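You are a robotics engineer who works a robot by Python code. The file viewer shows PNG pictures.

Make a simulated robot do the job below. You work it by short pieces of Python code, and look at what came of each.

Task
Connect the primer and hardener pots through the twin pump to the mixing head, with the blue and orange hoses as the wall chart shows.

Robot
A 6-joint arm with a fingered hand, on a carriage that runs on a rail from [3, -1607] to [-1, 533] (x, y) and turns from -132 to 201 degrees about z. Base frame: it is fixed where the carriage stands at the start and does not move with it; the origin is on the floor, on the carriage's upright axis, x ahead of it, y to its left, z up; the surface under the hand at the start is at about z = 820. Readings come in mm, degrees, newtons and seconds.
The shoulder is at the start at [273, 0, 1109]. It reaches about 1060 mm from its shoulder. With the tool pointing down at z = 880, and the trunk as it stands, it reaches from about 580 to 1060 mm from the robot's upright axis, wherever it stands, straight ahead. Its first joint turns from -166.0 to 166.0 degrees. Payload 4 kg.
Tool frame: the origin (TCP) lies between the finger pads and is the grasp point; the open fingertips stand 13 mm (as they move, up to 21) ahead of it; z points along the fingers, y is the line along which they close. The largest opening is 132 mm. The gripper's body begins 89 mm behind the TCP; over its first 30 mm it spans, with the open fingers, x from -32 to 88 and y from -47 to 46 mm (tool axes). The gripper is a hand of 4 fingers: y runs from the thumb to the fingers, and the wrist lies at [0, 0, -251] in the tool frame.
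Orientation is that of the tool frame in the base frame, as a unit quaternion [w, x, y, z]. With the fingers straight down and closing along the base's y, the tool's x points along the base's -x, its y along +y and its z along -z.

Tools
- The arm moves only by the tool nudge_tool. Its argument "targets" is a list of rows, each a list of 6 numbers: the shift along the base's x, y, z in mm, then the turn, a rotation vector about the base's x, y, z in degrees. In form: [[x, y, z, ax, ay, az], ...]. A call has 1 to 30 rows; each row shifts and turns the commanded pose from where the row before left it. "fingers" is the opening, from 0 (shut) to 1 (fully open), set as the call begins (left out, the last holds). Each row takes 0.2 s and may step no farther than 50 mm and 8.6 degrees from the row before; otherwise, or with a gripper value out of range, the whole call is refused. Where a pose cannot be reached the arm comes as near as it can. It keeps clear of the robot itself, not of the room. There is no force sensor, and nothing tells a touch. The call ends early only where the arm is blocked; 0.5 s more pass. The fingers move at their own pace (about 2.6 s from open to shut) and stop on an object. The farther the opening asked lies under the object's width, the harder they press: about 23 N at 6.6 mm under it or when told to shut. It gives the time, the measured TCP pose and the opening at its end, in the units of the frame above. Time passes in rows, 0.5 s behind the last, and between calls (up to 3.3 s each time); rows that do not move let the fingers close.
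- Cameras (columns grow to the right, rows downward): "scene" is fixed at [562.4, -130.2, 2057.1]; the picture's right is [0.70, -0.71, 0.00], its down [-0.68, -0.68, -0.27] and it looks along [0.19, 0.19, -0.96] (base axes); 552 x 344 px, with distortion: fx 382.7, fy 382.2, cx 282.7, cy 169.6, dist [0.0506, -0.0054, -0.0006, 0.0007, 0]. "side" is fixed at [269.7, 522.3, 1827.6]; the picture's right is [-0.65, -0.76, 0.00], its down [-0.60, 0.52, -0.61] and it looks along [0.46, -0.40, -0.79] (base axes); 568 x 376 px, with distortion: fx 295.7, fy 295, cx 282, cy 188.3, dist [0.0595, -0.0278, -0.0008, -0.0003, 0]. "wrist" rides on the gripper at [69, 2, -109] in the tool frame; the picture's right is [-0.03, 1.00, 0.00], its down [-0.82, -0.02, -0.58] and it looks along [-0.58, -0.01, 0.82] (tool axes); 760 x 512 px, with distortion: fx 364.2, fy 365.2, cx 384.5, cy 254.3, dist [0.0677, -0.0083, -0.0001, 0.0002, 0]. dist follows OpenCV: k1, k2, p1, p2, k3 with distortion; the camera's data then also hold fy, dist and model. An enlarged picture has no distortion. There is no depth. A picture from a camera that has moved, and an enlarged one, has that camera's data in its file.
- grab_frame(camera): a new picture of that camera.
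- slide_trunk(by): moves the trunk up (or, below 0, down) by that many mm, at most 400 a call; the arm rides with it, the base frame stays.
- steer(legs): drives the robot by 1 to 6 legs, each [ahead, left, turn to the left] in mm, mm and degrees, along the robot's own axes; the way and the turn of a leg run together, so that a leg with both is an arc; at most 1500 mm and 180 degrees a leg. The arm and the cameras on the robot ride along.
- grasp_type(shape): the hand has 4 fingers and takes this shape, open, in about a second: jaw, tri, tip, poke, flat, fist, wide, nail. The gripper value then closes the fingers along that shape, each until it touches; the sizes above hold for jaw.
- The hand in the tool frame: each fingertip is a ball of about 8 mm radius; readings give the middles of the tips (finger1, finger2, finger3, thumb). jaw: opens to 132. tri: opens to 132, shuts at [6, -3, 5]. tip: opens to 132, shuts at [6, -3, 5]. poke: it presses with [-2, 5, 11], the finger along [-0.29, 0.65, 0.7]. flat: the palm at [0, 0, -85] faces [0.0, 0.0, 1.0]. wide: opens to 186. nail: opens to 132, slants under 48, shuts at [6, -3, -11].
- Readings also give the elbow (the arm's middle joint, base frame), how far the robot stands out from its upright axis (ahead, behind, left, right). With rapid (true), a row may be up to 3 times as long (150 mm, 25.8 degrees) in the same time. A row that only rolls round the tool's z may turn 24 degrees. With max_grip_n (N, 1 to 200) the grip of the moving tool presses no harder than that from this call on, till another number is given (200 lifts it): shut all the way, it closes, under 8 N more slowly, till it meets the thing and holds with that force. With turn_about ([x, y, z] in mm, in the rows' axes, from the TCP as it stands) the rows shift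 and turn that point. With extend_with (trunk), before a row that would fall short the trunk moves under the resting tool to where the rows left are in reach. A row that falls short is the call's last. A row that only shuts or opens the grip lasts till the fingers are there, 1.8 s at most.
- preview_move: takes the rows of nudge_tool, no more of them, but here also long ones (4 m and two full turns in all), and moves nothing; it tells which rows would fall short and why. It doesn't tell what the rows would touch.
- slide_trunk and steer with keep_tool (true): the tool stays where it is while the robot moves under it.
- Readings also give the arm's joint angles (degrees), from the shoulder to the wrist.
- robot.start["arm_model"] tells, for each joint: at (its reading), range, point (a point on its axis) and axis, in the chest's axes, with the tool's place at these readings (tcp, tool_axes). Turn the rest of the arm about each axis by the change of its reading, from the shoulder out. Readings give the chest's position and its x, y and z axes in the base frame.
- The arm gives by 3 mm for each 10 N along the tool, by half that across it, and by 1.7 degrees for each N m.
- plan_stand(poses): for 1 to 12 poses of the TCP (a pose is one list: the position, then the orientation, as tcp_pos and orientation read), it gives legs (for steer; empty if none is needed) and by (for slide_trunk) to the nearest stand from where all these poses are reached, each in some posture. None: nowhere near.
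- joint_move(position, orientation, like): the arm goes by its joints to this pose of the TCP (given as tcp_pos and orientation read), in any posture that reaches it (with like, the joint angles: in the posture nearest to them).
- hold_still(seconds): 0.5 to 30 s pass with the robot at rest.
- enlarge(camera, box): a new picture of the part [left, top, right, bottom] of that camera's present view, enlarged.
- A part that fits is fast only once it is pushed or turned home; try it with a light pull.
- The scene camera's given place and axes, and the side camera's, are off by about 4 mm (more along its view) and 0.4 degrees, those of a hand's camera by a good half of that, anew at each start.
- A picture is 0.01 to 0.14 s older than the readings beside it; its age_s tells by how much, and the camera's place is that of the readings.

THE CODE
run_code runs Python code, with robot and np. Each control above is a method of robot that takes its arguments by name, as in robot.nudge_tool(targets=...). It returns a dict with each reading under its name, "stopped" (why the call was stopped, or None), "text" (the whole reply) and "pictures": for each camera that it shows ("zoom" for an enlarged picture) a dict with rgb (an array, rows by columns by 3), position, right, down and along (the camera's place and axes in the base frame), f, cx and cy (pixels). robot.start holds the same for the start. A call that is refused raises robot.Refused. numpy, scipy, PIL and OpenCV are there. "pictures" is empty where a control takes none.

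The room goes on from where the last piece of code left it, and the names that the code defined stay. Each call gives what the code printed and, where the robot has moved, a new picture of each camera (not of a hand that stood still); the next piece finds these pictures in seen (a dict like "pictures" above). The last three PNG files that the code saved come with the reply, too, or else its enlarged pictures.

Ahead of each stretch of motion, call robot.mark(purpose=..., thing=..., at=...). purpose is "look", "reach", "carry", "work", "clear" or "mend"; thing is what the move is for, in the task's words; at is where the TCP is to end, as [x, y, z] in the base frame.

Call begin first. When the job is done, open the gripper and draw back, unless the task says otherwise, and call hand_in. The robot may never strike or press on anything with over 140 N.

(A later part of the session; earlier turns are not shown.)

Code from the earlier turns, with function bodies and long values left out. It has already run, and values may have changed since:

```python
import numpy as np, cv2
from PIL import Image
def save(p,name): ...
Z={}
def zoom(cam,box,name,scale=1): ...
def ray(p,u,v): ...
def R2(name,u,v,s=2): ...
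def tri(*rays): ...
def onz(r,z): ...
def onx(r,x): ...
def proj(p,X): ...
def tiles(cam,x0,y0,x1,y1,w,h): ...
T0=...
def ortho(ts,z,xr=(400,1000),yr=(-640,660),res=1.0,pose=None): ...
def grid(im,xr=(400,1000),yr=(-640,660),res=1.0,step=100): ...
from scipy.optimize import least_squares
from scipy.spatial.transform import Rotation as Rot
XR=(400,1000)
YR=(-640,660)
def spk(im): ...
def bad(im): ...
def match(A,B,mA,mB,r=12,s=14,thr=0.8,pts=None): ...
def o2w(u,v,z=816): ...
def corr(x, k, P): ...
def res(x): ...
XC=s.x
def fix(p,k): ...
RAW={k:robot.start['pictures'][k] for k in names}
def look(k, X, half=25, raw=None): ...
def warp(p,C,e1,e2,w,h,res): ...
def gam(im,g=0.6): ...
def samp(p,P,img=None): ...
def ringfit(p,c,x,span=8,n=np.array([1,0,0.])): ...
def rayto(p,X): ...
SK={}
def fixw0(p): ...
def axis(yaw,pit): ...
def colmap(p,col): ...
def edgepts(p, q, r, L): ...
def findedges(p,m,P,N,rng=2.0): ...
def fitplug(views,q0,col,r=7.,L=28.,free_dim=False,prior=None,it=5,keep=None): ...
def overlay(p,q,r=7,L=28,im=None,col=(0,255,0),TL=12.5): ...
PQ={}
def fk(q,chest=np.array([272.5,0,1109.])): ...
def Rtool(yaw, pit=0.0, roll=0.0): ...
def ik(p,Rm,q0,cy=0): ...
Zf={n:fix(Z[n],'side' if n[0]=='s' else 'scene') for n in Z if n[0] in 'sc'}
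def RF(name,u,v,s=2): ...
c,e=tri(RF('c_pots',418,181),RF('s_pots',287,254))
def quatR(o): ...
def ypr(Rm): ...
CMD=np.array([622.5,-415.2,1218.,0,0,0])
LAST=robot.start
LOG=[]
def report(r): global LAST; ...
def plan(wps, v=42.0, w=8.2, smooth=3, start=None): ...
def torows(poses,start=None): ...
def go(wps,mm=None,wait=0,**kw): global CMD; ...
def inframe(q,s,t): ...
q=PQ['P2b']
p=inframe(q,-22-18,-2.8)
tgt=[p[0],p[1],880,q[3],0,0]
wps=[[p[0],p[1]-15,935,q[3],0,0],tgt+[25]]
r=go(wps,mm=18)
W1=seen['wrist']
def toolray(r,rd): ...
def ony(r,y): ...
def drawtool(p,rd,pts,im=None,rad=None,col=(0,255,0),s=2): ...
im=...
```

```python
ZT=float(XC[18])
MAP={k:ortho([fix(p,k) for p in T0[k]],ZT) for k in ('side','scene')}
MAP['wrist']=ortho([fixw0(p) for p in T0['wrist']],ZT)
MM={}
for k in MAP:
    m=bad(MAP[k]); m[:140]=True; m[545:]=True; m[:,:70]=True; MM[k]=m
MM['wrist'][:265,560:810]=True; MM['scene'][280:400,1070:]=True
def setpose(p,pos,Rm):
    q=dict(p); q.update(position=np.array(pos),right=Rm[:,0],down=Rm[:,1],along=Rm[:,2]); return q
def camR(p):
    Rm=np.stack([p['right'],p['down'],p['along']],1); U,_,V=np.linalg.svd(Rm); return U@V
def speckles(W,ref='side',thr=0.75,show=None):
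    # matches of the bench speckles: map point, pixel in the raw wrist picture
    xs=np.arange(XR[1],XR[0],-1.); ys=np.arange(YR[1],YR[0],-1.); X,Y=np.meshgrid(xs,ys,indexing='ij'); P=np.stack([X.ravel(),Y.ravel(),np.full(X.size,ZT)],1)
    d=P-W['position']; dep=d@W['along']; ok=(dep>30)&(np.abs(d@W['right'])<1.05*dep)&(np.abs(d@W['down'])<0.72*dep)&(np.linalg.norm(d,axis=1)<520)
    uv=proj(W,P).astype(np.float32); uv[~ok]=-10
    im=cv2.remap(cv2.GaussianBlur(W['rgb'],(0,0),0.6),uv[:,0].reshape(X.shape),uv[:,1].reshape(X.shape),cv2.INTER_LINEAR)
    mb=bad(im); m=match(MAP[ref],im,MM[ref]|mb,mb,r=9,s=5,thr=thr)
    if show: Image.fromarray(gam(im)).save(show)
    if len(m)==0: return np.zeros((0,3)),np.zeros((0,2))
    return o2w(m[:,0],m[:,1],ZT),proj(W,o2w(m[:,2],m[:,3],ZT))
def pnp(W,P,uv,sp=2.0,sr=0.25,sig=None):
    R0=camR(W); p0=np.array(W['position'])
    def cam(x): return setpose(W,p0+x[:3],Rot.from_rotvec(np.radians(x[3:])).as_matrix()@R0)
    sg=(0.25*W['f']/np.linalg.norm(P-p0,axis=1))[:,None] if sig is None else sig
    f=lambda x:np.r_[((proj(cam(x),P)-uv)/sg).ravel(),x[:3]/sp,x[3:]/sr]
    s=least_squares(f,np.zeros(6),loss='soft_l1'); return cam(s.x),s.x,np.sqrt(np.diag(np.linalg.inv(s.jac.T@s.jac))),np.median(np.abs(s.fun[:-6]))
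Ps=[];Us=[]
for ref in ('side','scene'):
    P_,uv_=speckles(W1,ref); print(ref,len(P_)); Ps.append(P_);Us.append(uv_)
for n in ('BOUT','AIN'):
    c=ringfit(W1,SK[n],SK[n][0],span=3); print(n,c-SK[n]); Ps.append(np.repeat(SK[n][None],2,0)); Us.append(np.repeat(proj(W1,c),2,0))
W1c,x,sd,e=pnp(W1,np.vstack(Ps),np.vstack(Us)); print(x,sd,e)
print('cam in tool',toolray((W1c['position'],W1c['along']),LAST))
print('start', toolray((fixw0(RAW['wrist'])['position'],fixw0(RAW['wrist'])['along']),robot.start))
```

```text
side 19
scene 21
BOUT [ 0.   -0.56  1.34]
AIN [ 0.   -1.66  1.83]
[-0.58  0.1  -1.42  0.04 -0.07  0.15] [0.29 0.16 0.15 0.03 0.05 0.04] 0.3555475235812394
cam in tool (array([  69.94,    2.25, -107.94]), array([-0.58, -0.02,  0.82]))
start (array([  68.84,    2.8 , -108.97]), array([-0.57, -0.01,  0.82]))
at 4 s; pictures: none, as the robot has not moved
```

```python
q=PQ['P2b']; p=inframe(q,-24-18,-4.6)
r=go([[p[0],p[1],848,q[3],0,0,18],[p[0],p[1],833.8,q[3],0,0,8]])
def wz(name='w',box=[240,110,560,330],s=1.5):
    return zoom('wrist',box,name,s)
wz('w2');
zoom('side',[292,180,346,216],'s2',2);
```

```text
t 5.1 stopped None tcp [690.1, -52.2, 834.1] ypr [58.15 -0.19  0.37] | err [ 0.69  0.43  0.3  -0.26 -0.19  0.37] grip 18.5
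  tips [[17.7, 17.3, 5.6], [-18.2, 17.5, 4.6], [-17.6, -17.1, 5.2], [18.0, -16.9, 4.5]] joints [7.2, 34.9, 0.0, 128.4, -0.2, 17.1, -155.2] base [0.3, 2.1, -0.1]
w2 (511, 760, 3) 854.8 344.9 334.2
s2 (377, 568, 3) 3086.5 -101.3 86.6
at 5 s; pictures: scene, wrist, side, w2.png, s2.png
```

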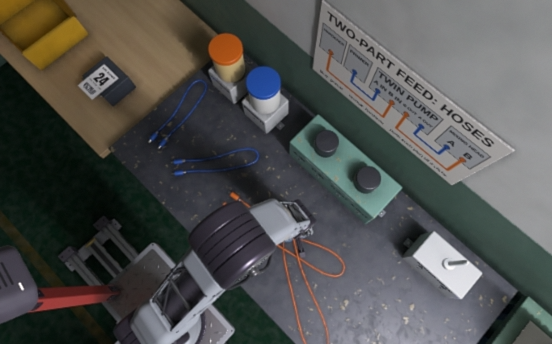

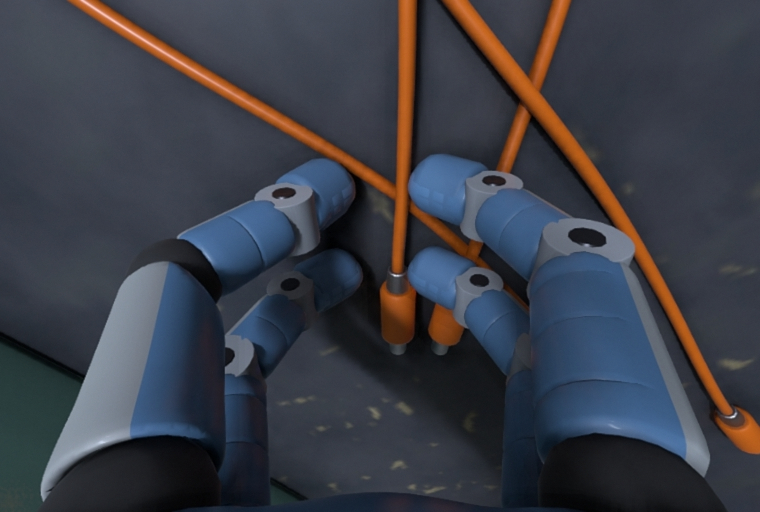

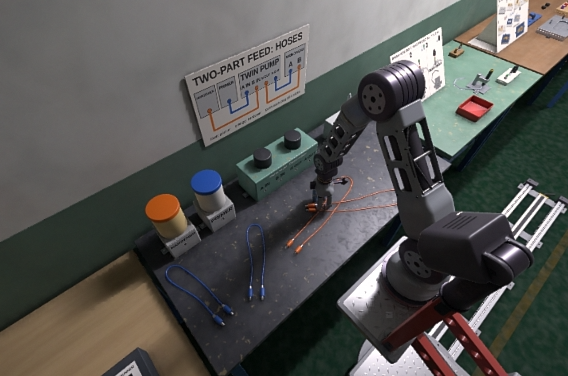

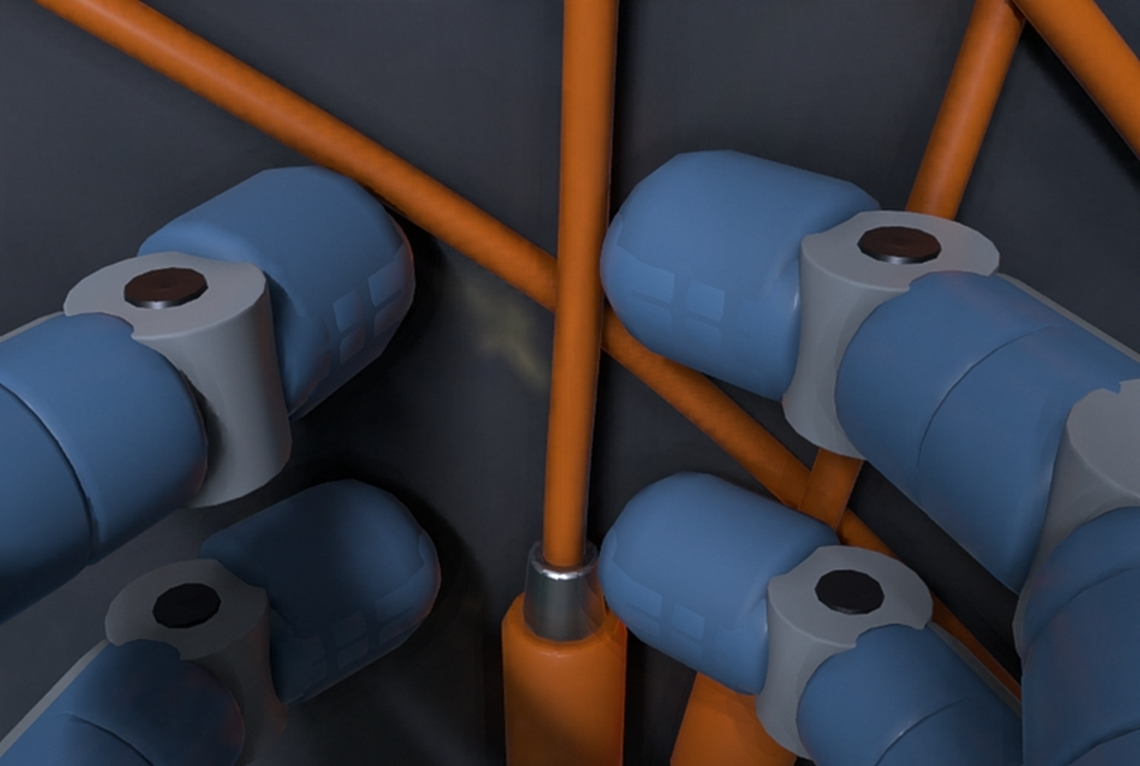

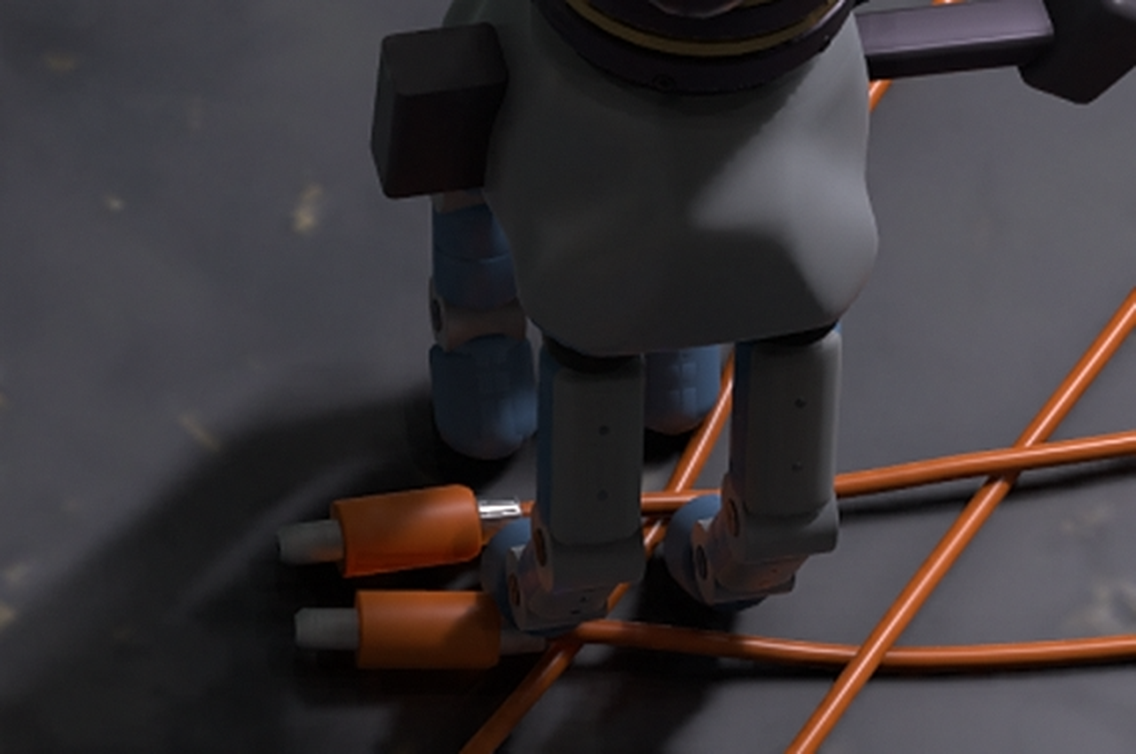

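```python
p1=inframe(q,-16.5-18,-0.6); p2=inframe(q,-5-18,-0.2)
r=go([[p1[0],p1[1],833.4,q[3],0,0,5],[p2[0],p2[1],833.2,q[3],0,0,6]],smooth=2)
wz('w3',[240,150,560,370]);
zoom('side',[292,180,346,216],'s3',2);
```

```text
t 6.5 stopped None tcp [696.1, -35.1, 834.9] ypr [58.15 -0.14  0.21] | err [ 0.49 -0.96  1.7  -0.26 -0.14  0.21] grip 18.2
  tips [[17.7, 17.3, 5.6], [-18.2, 17.5, 4.6], [-18.0, -16.3, 4.1], [18.0, -16.9, 4.5]] joints [4.7, 35.1, 0.0, 127.7, -0.2, 17.5, -152.7] base [0.3, 2.1, -0.1]
w3 (511, 760, 3) 853.5 345.0 242.2
s3 (377, 568, 3) 3086.5 -101.3 86.6
at 7 s; pictures: scene, wrist, side, w3.png, s3.png
```

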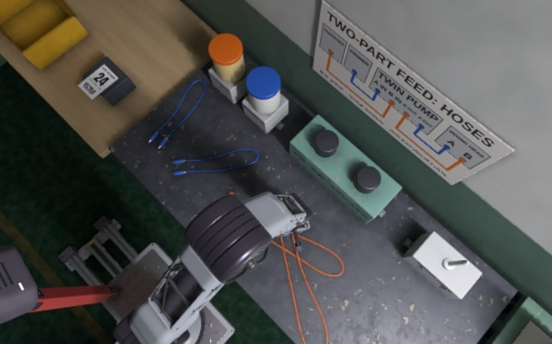

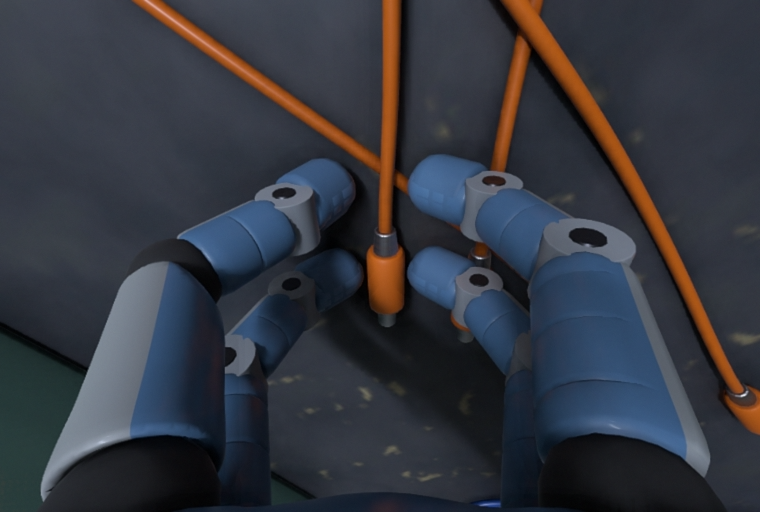

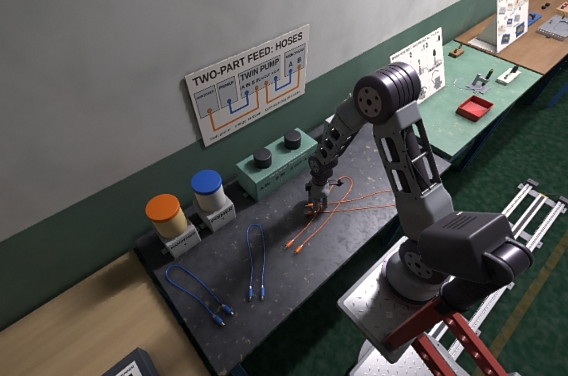

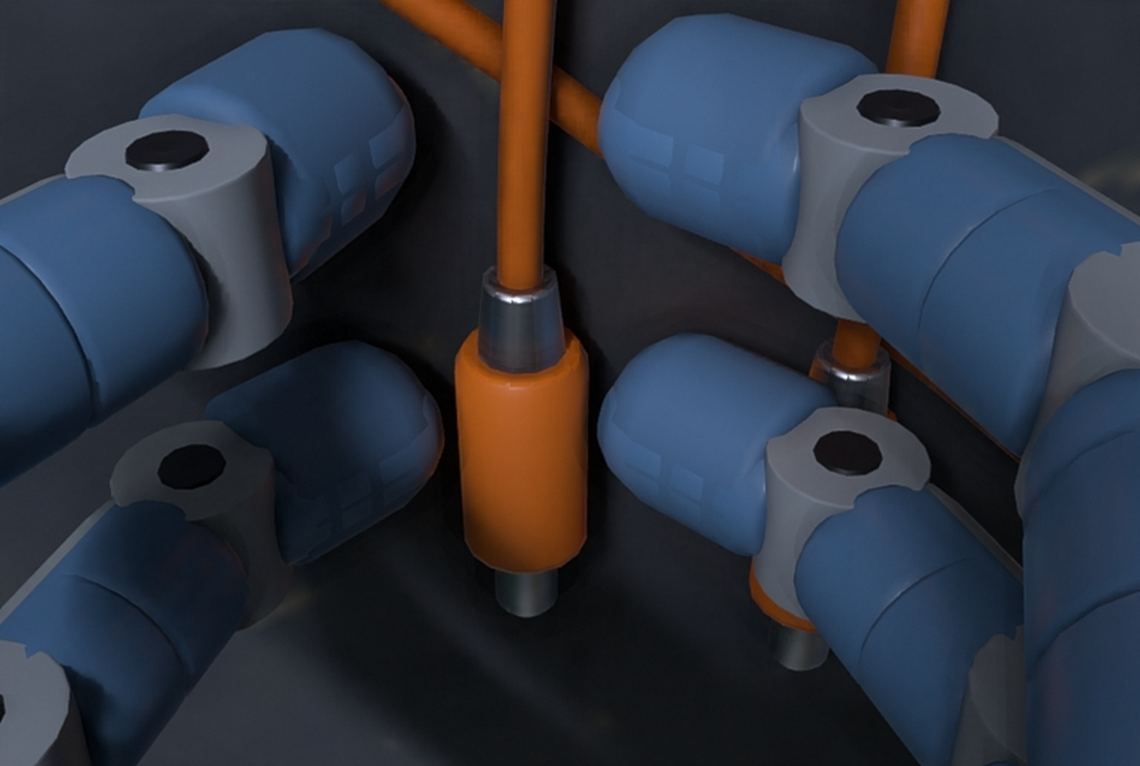

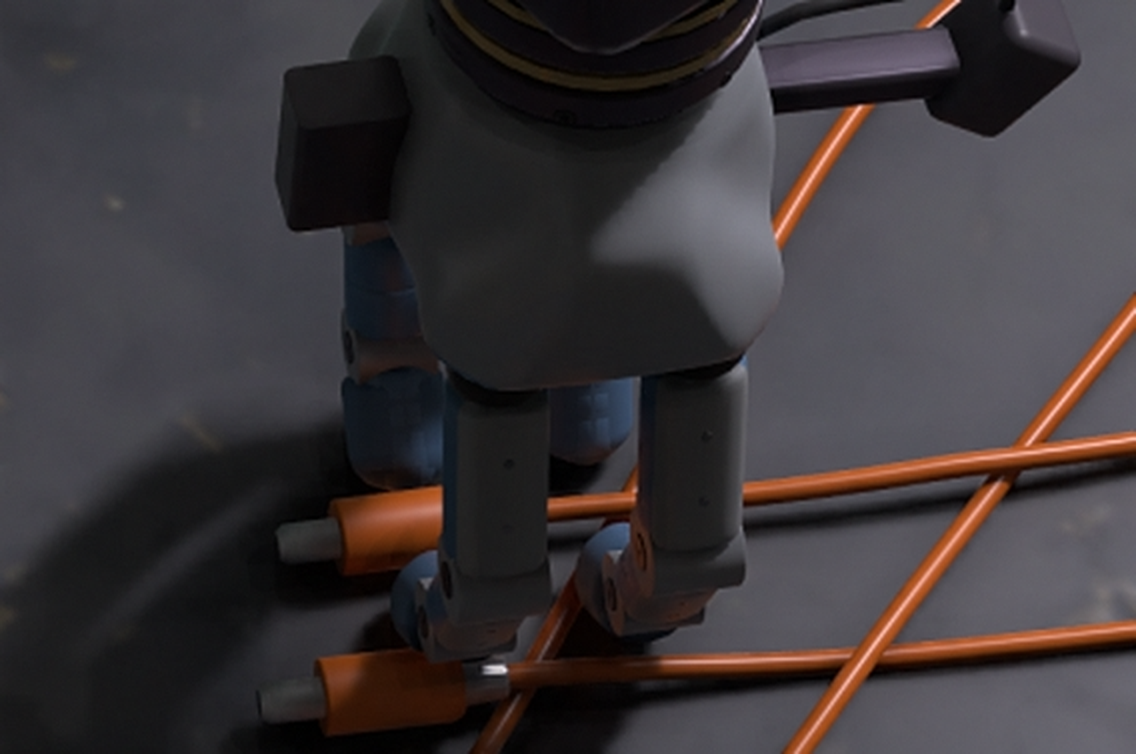

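```python
def locate(W,socks=(),show=None,verbose=True):
    Ps=[];Us=[]
    for ref in ('side','scene','wrist'):
        P_,uv_=speckles(W,ref,show=show); Ps.append(P_);Us.append(uv_)
    for n in socks:
        c=ringfit(W,SK[n],SK[n][0],span=3); Ps.append(np.repeat(SK[n][None],3,0)); Us.append(np.repeat(proj(W,c),3,0))
    Wc,x,sd,e=pnp(W,np.vstack(Ps),np.vstack(Us))
    if verbose: print('n',[len(a) for a in Ps],'dx',x,'sd',sd,'res',round(e,2),'cam',Wc['position'],'in tool',toolray((Wc['position'],Wc['along']),LAST)[0])
    return Wc
W3=seen['wrist']; W3c=locate(W3)
PBOX=[321,215,449,345]
p=robot.enlarge(camera='wrist',box=[290,215,482,345])['pictures']['zoom']; REF0=p; RD0=LAST; print(p['rgb'].shape,p['f'],p['cx'],p['cy'])
pc=setpose(p,W3c['position'],camR(W3c))
im=overlay(pc,PQ['P2b'],7.35,26.8)
Image.fromarray(np.hstack([gam(p['rgb'],.6)[:,230:530],im[:,230:530]])).resize((1200,1022),Image.LANCZOS).save('a.png')
```

```text
n [15, 16, 1] dx [-1.37 -3.13 -0.48  0.16  0.24  0.08] sd [0.5  0.37 0.61 0.11 0.11 0.09] res 0.82 cam [657.93 -94.33 943.32] in tool [  70.73    1.57 -108.24]
(511, 760, 3) 1439.4 374.2 154.9
at 7 s; pictures: a.png
```

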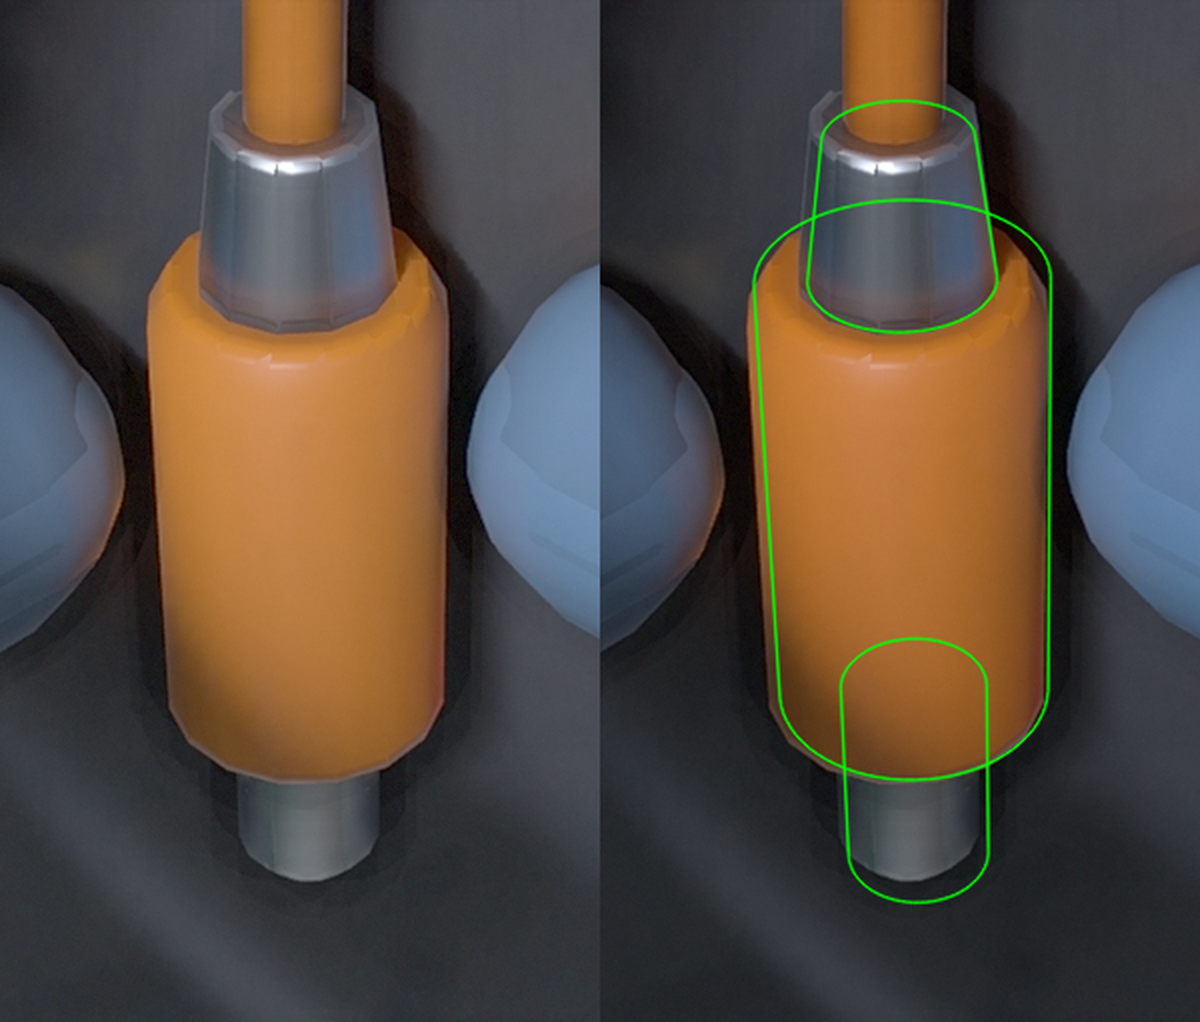

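```python
r=go([],mm=7,wait=1)
wz('w4',[240,150,560,370]);
def pz():
    return robot.enlarge(camera='wrist',box=[290,215,482,345])['pictures']['zoom']
p=pz(); G1=p
Image.fromarray(np.hstack([gam(REF0['rgb'],.6)[:,230:530],gam(p['rgb'],.6)[:,230:530]])).resize((1200,1022),Image.LANCZOS).save('a.png')
```

```text
t 7.8 stopped None tcp [696.8, -34.0, 833.8] ypr [58.31 -0.19  0.37] | err [ 1.19  0.14  0.6  -0.1  -0.19  0.37] grip 10.8
  tips [[17.4, 8.2, 2.4], [-18.6, 11.7, 4.1], [-18.6, -10.9, 4.3], [18.2, -9.0, 2.3]] joints [4.6, 35.2, 0.0, 127.7, -0.1, 17.4, -152.8] base [0.3, 2.1, -0.1]
w4 (511, 760, 3) 853.5 345.0 242.2
at 8 s; pictures: scene, wrist, side, w4.png, a.png
```

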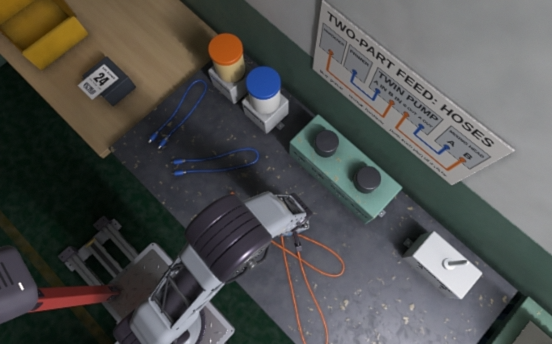

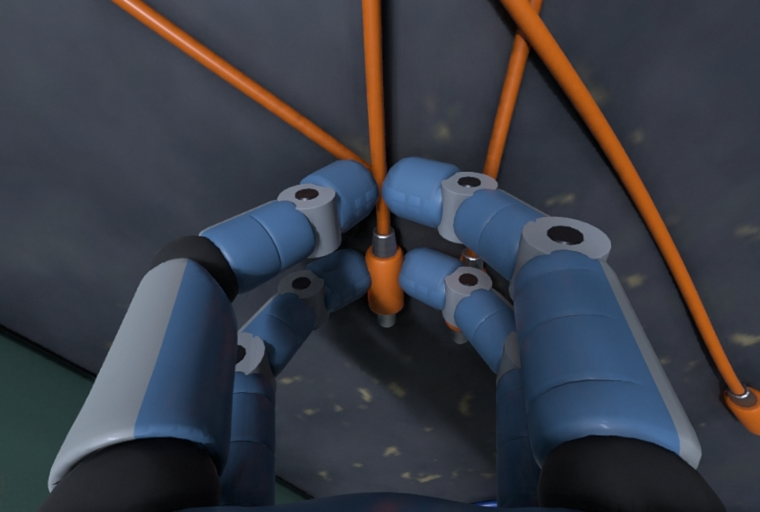

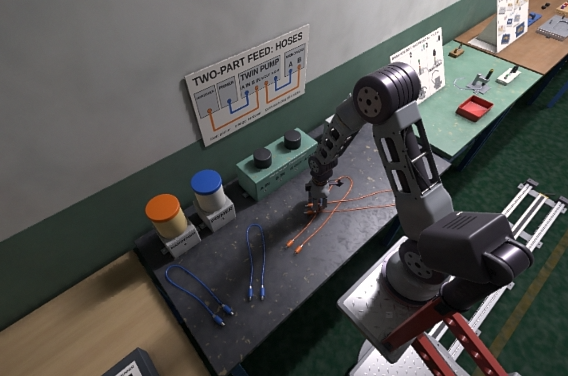

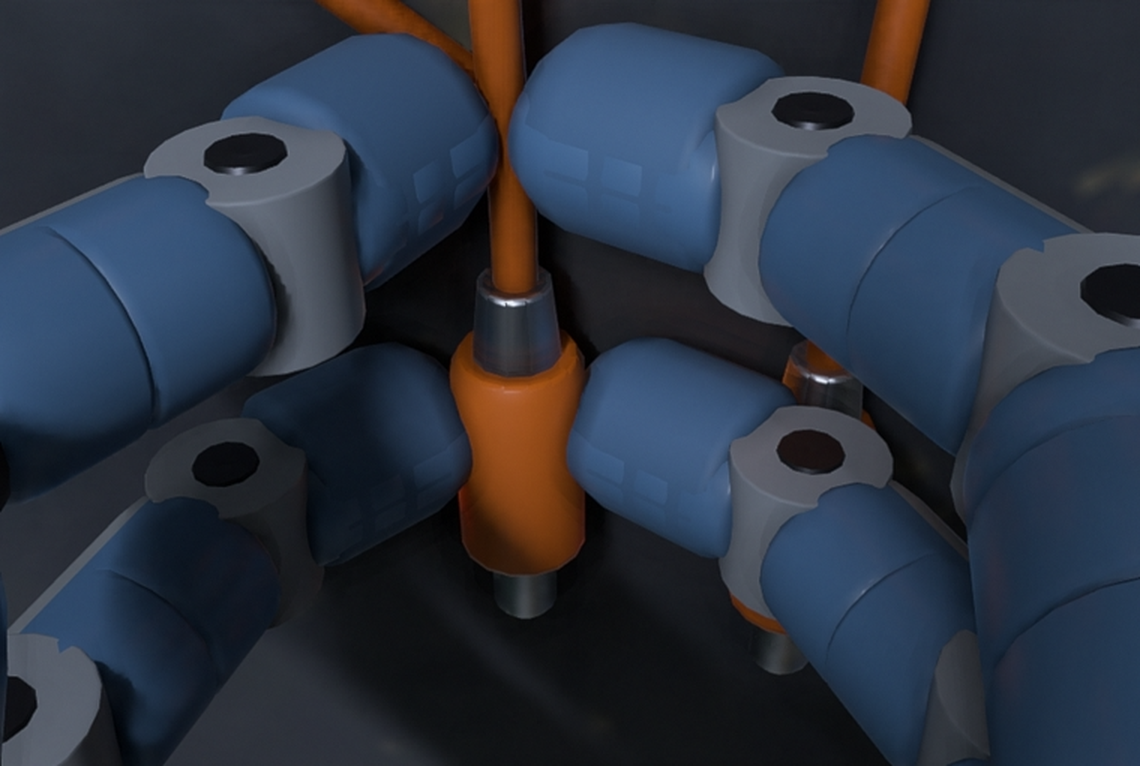

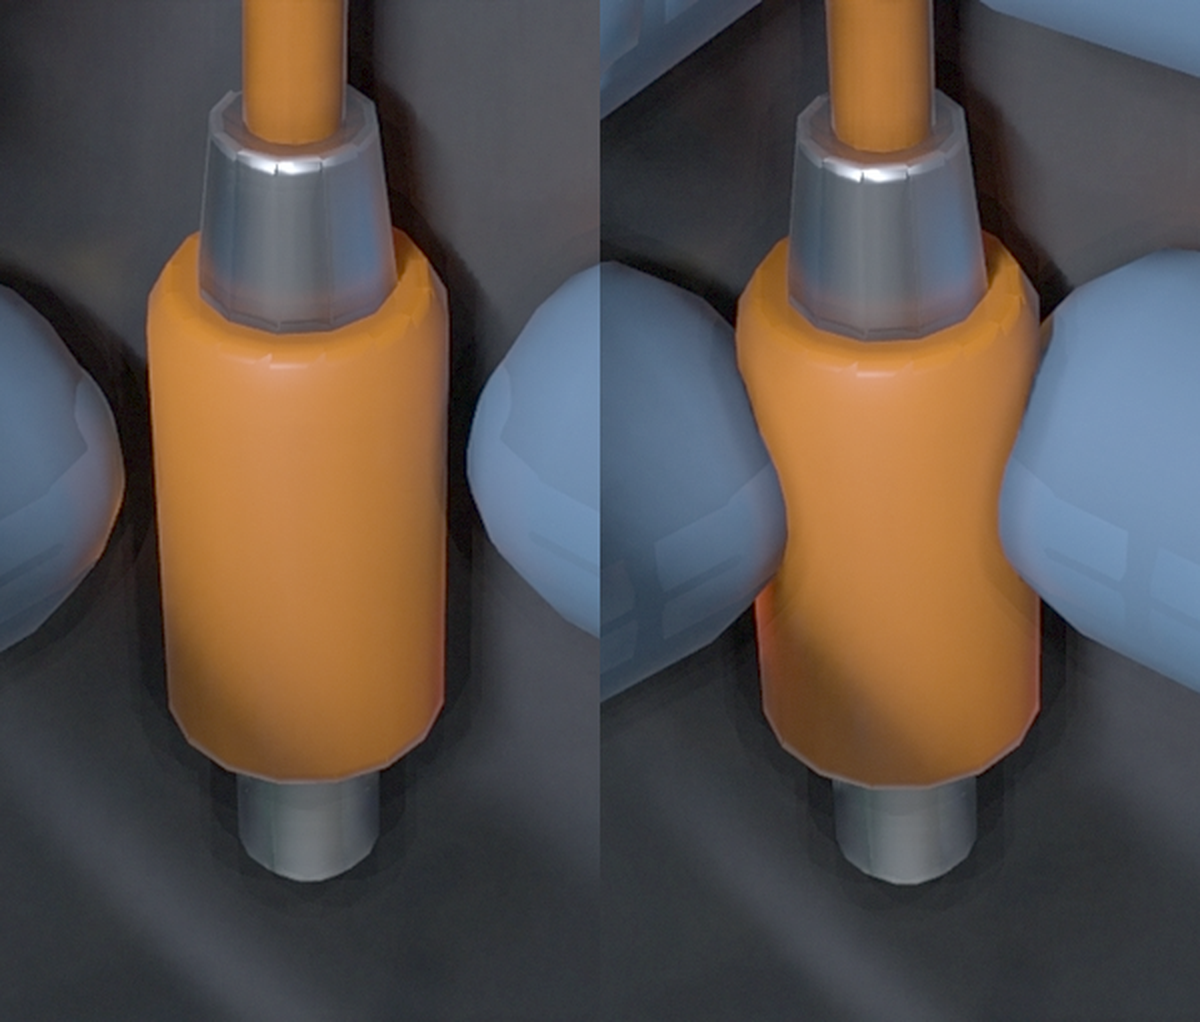

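```python
robot.mark(purpose='carry',thing='orange hose plug to mixing head B',at=[832.,-469.5,877.])
r=go([[CMD[0],CMD[1],856,CMD[3],0,0,14],[700,-100,935,25,0,0,30]])
p=pz(); G2=p
Image.fromarray(np.hstack([gam(G1['rgb'],.6)[:,230:530],gam(p['rgb'],.6)[:,230:530]])).resize((1200,1022),Image.LANCZOS).save('a.png')
zoom('side',[280,140,390,235],'s4',2);
```

```text
t 9.9 stopped None tcp [700.2, -100.7, 934.5] ypr [25.07 -0.2   0.16] | err [ 0.2  -0.7  -0.5   0.07 -0.2   0.16] grip 6.2
  tips [[18.3, 8.4, 3.2], [-19.0, 13.4, 5.9], [-17.5, -13.0, 6.8], [18.6, -9.7, 5.1]] joints [13.2, 23.4, 0.0, 124.2, -0.1, 32.6, -128.2] base [0.3, 2.1, -0.1]
s4 (377, 568, 3) 1170.9 75.4 191.3
at 10 s; pictures: scene, wrist, side, a.png, s4.png
```

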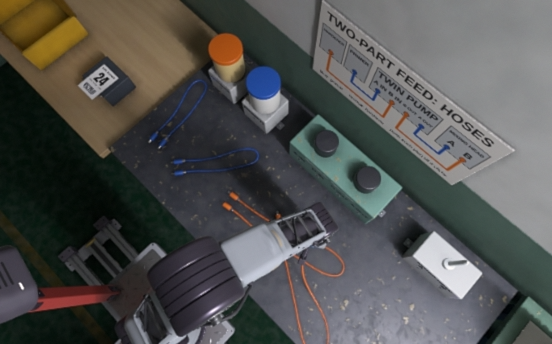

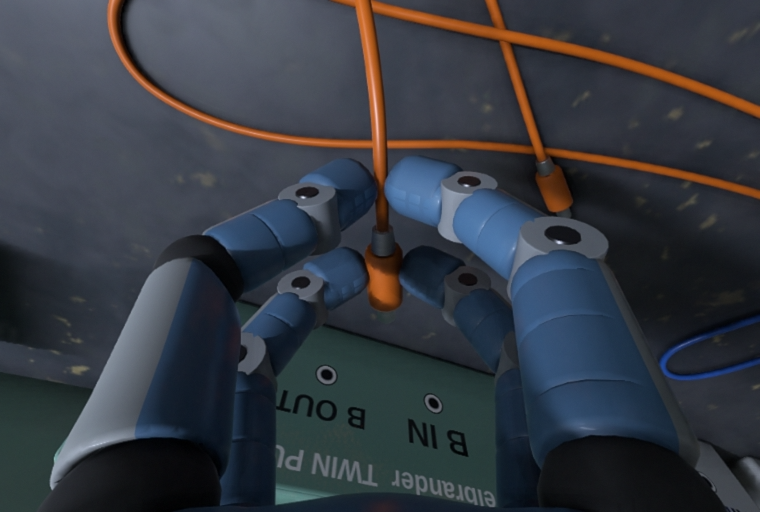

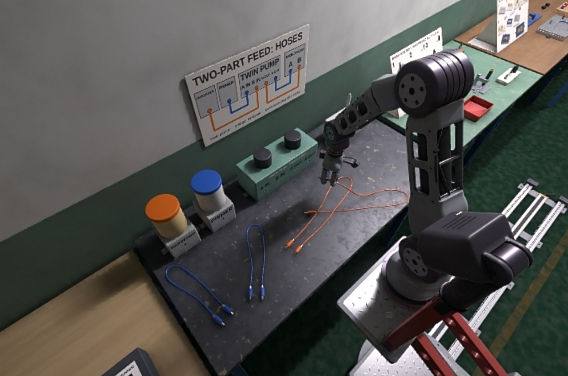

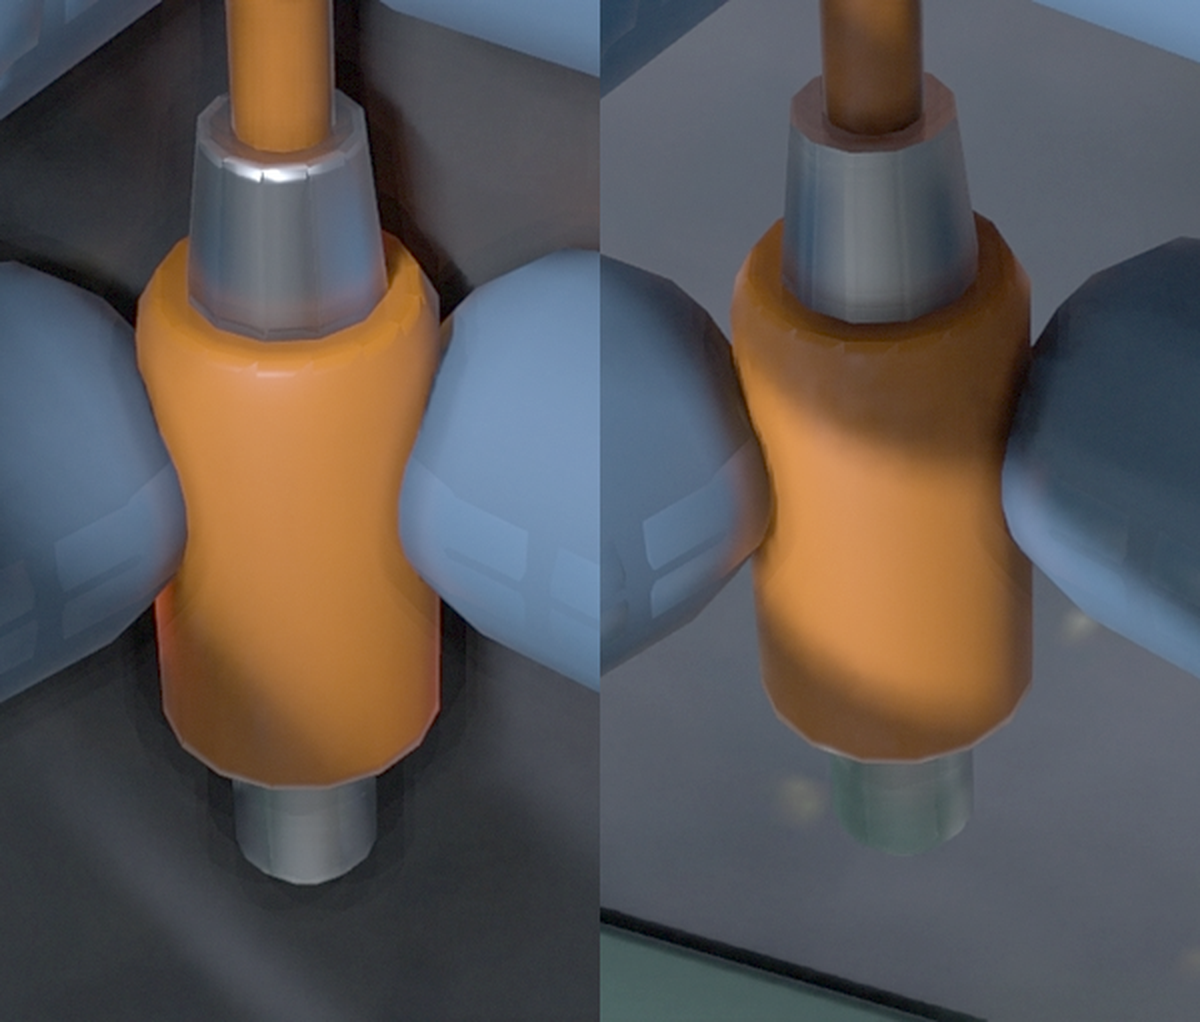

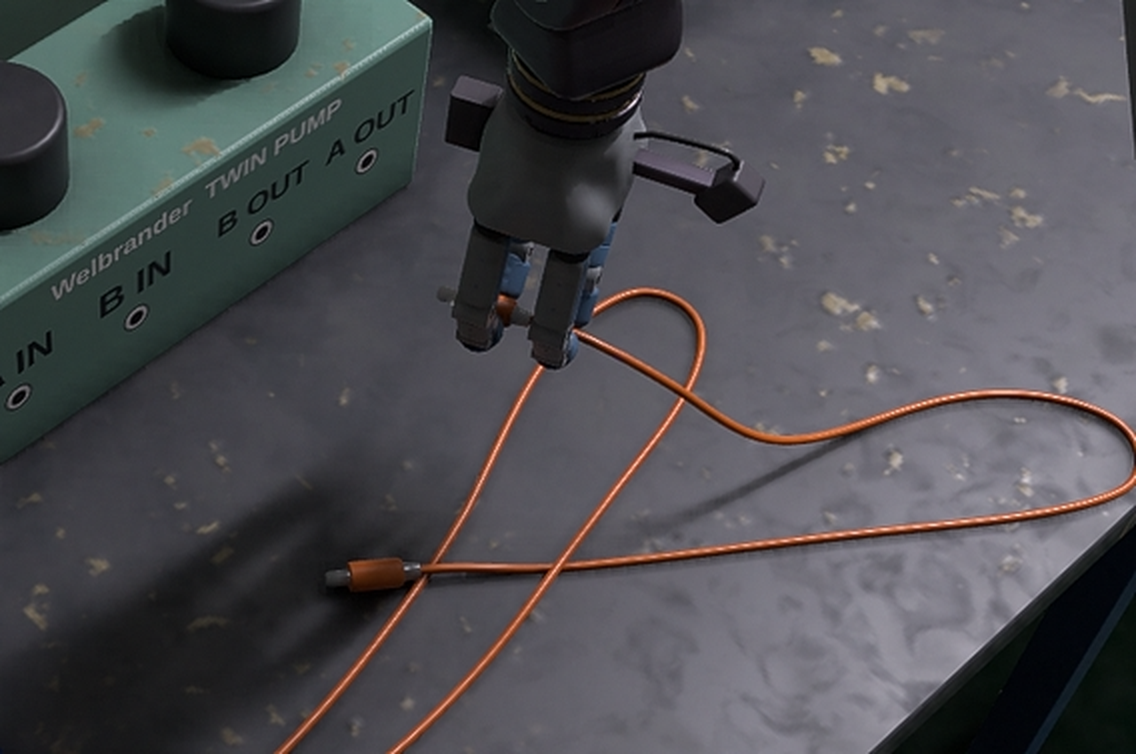

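```python
r=go([[780,-150,925,3,0,0,32]])
def steer(dy):
    global CMD
    b0=np.array(LAST['chest position']); r=robot.steer(legs=[[0,float(dy),0]]); b1=np.array(r['chest position'])
    CMD[:3]+=b1-b0; report(r); print('chest',b0,b1,r['chest axes']); return r
r=steer(-280); print(r['text'])
p=pz(); G3=p
Image.fromarray(np.hstack([gam(G2['rgb'],.6)[:,230:530],gam(p['rgb'],.6)[:,230:530]])).resize((1200,1022),Image.LANCZOS).save('a.png')
zoom('side',[290,95,430,235],'s4',2);
```

```text
t 11.4 stopped None tcp [780.2, -150.8, 924.8] ypr [2.98 0.01 0.46] | err [ 0.2  -0.8  -0.2  -0.02  0.01  0.46] grip 8.4
  tips [[17.3, 10.6, 4.6], [-19.0, 13.4, 5.9], [-18.0, -14.3, 5.4], [17.6, -11.0, 4.2]] joints [16.6, 32.7, 0.0, 108.5, 0.6, 38.9, -110.0] base [0.3, 2.1, -0.1]
t 15.3 stopped None tcp [780.4, -427.0, 924.8] ypr [3.09 0.01 0.23] | err [-0.8   1.1  -0.9   0.09  0.01  0.23] grip 8.5
  tips [[17.3, 10.6, 4.6], [-17.4, 13.1, 4.4], [-18.9, -12.4, 5.1], [17.6, -11.0, 4.2]] joints [16.6, 32.7, 0.0, 108.6, 0.5, 38.8, -110.0] base [-1.1, -278.9, 0.0]
chest [ 272.3   -0.4 1108.9] [ 273.5 -278.5 1109.6] [[1.0, 0.0024, 0.0], [-0.0024, 1.0, 0.0], [0.0, 0.0, 1.0]]
time_s: 15.3
tcp_pos: [780.4, -427.0, 924.8]
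orientation: [0.0, -0.027, 1.0, 0.002]
grip_width: 8.5
shape: jaw
fingertips: [[17.3, 10.6, 4.6], [-17.4, 13.1, 4.4], [-18.9, -12.4, 5.1], [17.6, -11.0, 4.2]]
joint angles: [16.6, 32.7, 0.0, 108.6, 0.5, 38.8, -110.0]
elbow: [524.3, -353.4, 1446.2]
trunk travel left (down, up): [-425.0, 203.0]
robot x, y, heading: [-1.1, -278.9, 0.0]
stands out: [839.0, 300.0, 1042.0, 1558.0]
chest position: [273.5, -278.5, 1109.6]
chest axes: [[1.0, 0.0024, 0.0], [-0.0024, 1.0, 0.0], [0.0, 0.0, 1.0]]
s4 (377, 568, 3) 797.0 76.2 250.4
at 15 s; pictures: scene, wrist, side, a.png, s4.png
```

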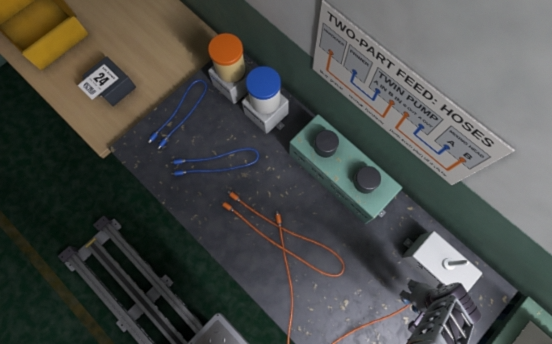

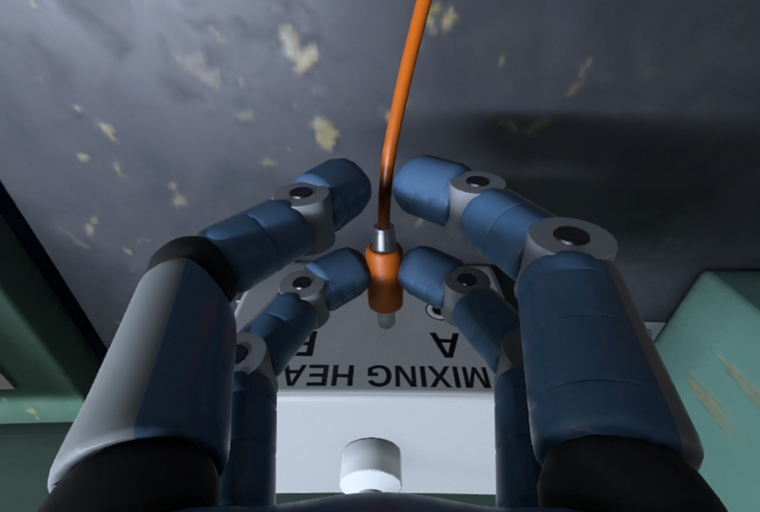

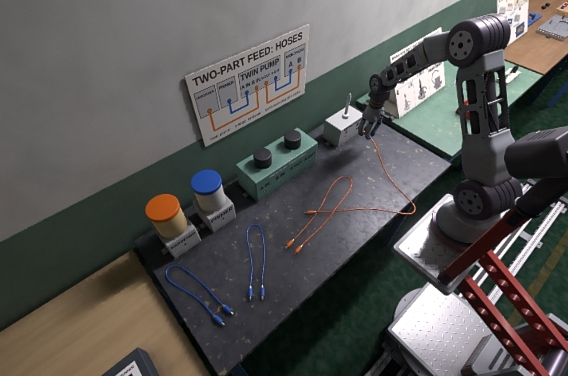

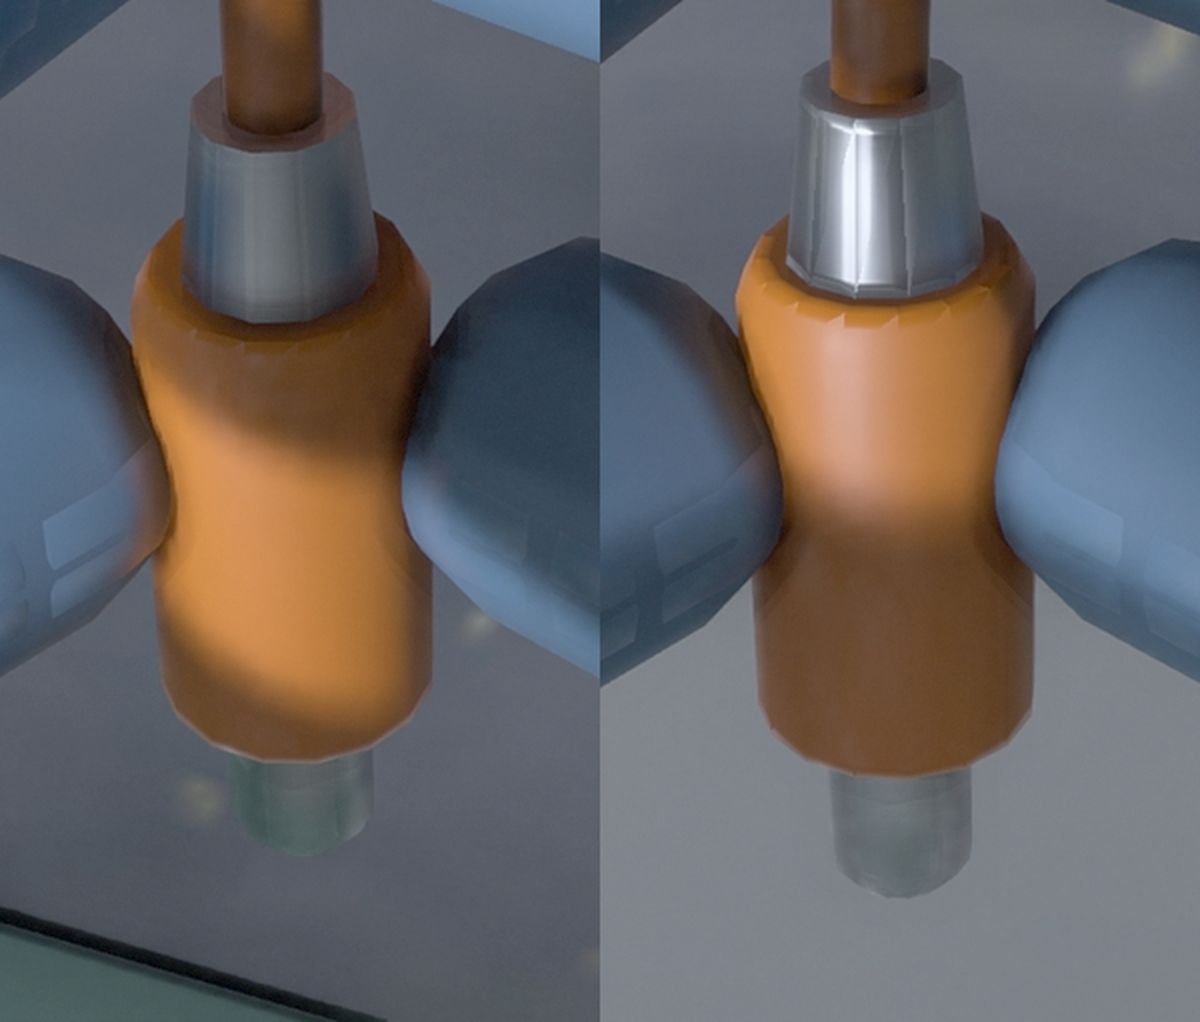

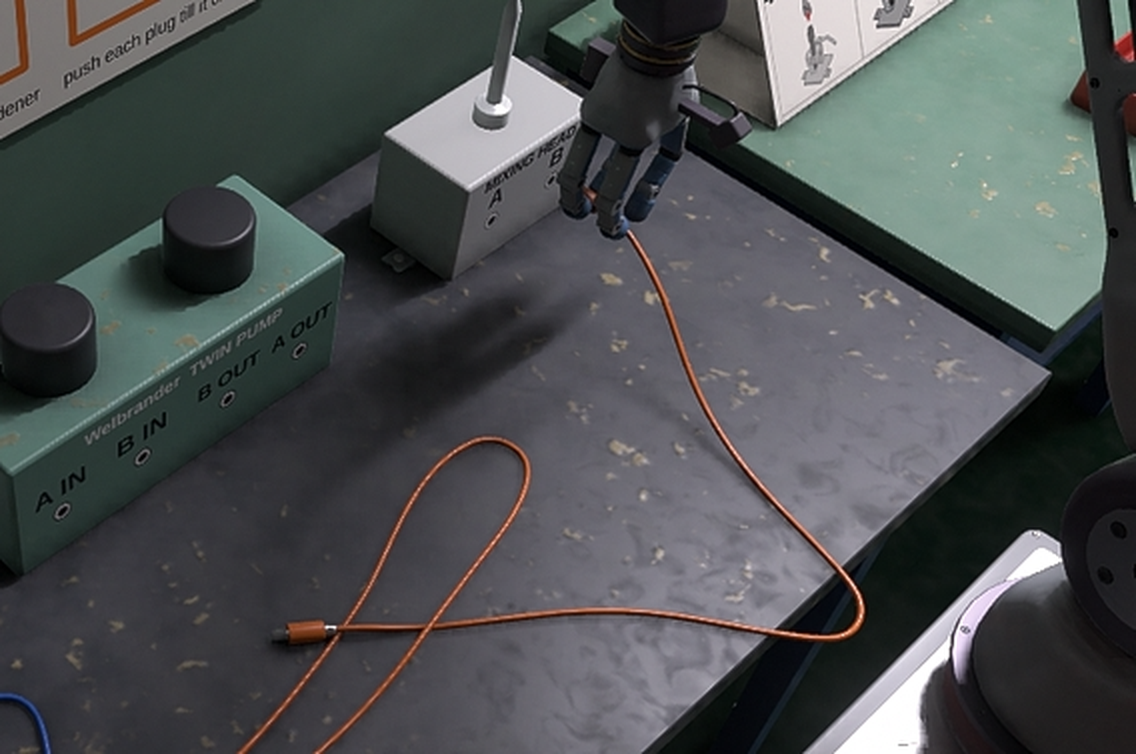

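```python
FL=np.diag([-1.,1,-1])    # frame H: x along the plug's nose, y left, z up, origin TCP
RCH=FL@quatR(robot.start['orientation']).T@camR(fixw0(RAW['wrist']))
CH=np.array([-69.3,2.4,108.6])
def inH(p): return setpose(p,CH,RCH)
L_=26.8
def modelpts(q,r,rf,cam=CH):
    C=np.array(q[:3]); a=axis(q[3],q[4]); v=cam-C; w=v-a*(v@a); D=np.linalg.norm(w); w/=D; n=np.cross(a,w)
    ca=r/D; sa=np.sqrt(1-ca*ca); P=[];N=[];Tn=[];tag=[]
    for sg in (1,-1):
        d=w*ca+sg*n*sa
        for s in np.linspace(-11.5,12.5,25): P.append(C+a*s+r*d); N.append(d); Tn.append(a); tag.append(0)
    for t in np.radians(np.linspace(-60,60,21)):
        d=np.cos(t)*w+np.sin(t)*n; P.append(C+a*L_/2+r*d); N.append(a); Tn.append(np.cross(a,d)); tag.append(1)
    for t in np.radians(np.linspace(-50,50,15)):
        d=np.cos(t)*w+np.sin(t)*n; P.append(C-a*L_/2+rf*d); N.append(-a); Tn.append(np.cross(a,d)); tag.append(2)
    return np.array(P),np.array(N),np.array(Tn),np.array(tag)
def chroma(p,col):
    f=cv2.GaussianBlur(p['rgb'].astype(np.float32),(0,0),0.8); d=(f[...,0]-f[...,2]) if col=='o' else (f[...,2]-f[...,0])
    return d
def fitH(p,q0,col,r=7.4,rf=4.9,ref=False,sides=None,it=6,prior=None):
    p=inH(p); m=chroma(p,col); x=np.r_[q0[:5],r,rf].astype(float); x0=x.copy()
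    for i in range(it):
        P,N,Tn,tag=modelpts(x,x[5],x[6]); uv,st=findedges(p,m,P,N,[2.5,1.5,1,0.8,0.6,0.6,0.6,0.6][i])
        s=(P-x[:3])@axis(x[3],x[4]); ok=st>0.15*np.median(st)
        if sides is not None: ok&=(tag>0)|(s<sides[0])|(s>sides[1])
        def rs(y):
            P,N,Tn,t=modelpts(y,y[5],y[6]); a=proj(p,P); tt=proj(p,P+0.1*Tn)-a
            nn=np.stack([-tt[:,1],tt[:,0]],1); nn/=np.linalg.norm(nn,axis=1)[:,None]
            e=(((uv-a)*nn).sum(1)/np.where(t==0,0.5,1.0))[ok]
            if ref: pr=[(y[2]-x0[2])/.001,(y[4]-x0[4])/.001]
            else: pr=[(y[5]-x0[5])/.0001,(y[6]-x0[6])/.0001]+([] if prior is None else list((y[:5]-prior[0])/prior[1]))
            return np.r_[e,pr]
        S=least_squares(rs,x,loss='soft_l1'); x=S.x
    return x,np.median(np.abs(S.fun)),(uv[ok],tag[ok])
def showfit(p,x,obs=None,extra=None):
    im=overlay(inH(p),x,x[5],L_,TL=12.)
    if obs is not None:
        for u,v in obs[0]: cv2.circle(im,(int(round(u)),int(round(v))),1,(255,0,255),-1)
    return im[:,230:530]
xr,e,ob=fitH(REF0,[23,0,-8.9,0,0],'o',ref=True); print('ref',xr,e); ims=[showfit(REF0,xr,ob)]
for G in (G1,G2,G3):
    x,e,ob=fitH(G,xr,'o',xr[5],xr[6],sides=(-10.5,6)); print(x,e,'pinch',x[:3]-5*axis(x[3],x[4]),'tip',x[:3]+25.4*axis(x[3],x[4])); ims.append(showfit(G,x,ob))
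Image.fromarray(np.hstack(ims)).resize((1500,639),Image.LANCZOS).save('a.png')
Wc=locate(seen['wrist'])
```

```text
ref [24.9   0.73 -8.9  -0.07  0.    7.54  4.51] 0.5635430393142973
[23.78  0.42 -7.18  0.01 -1.35  7.54  4.51] 0.41593846886624186 pinch [18.78  0.42 -7.06] tip [49.17  0.43 -7.78]
[ 24.93   0.08 -10.29   0.69  -1.15   7.54   4.51] 0.3611388246522137 pinch [ 19.93   0.02 -10.19] tip [ 50.33   0.38 -10.79]
[25.11  0.18 -9.77 -0.03  4.89  7.54  4.51] 0.2825881262953731 pinch [ 20.12   0.18 -10.19] tip [50.41  0.16 -7.6 ]
n [18, 17, 19] dx [-0.92  0.31 -1.75 -0.1   0.04  0.12] sd [0.36 0.19 0.16 0.04 0.1  0.02] res 0.61 cam [ 711.28 -428.49 1032.85] in tool [  69.09    2.67 -108.05]
at 15 s; pictures: a.png
```

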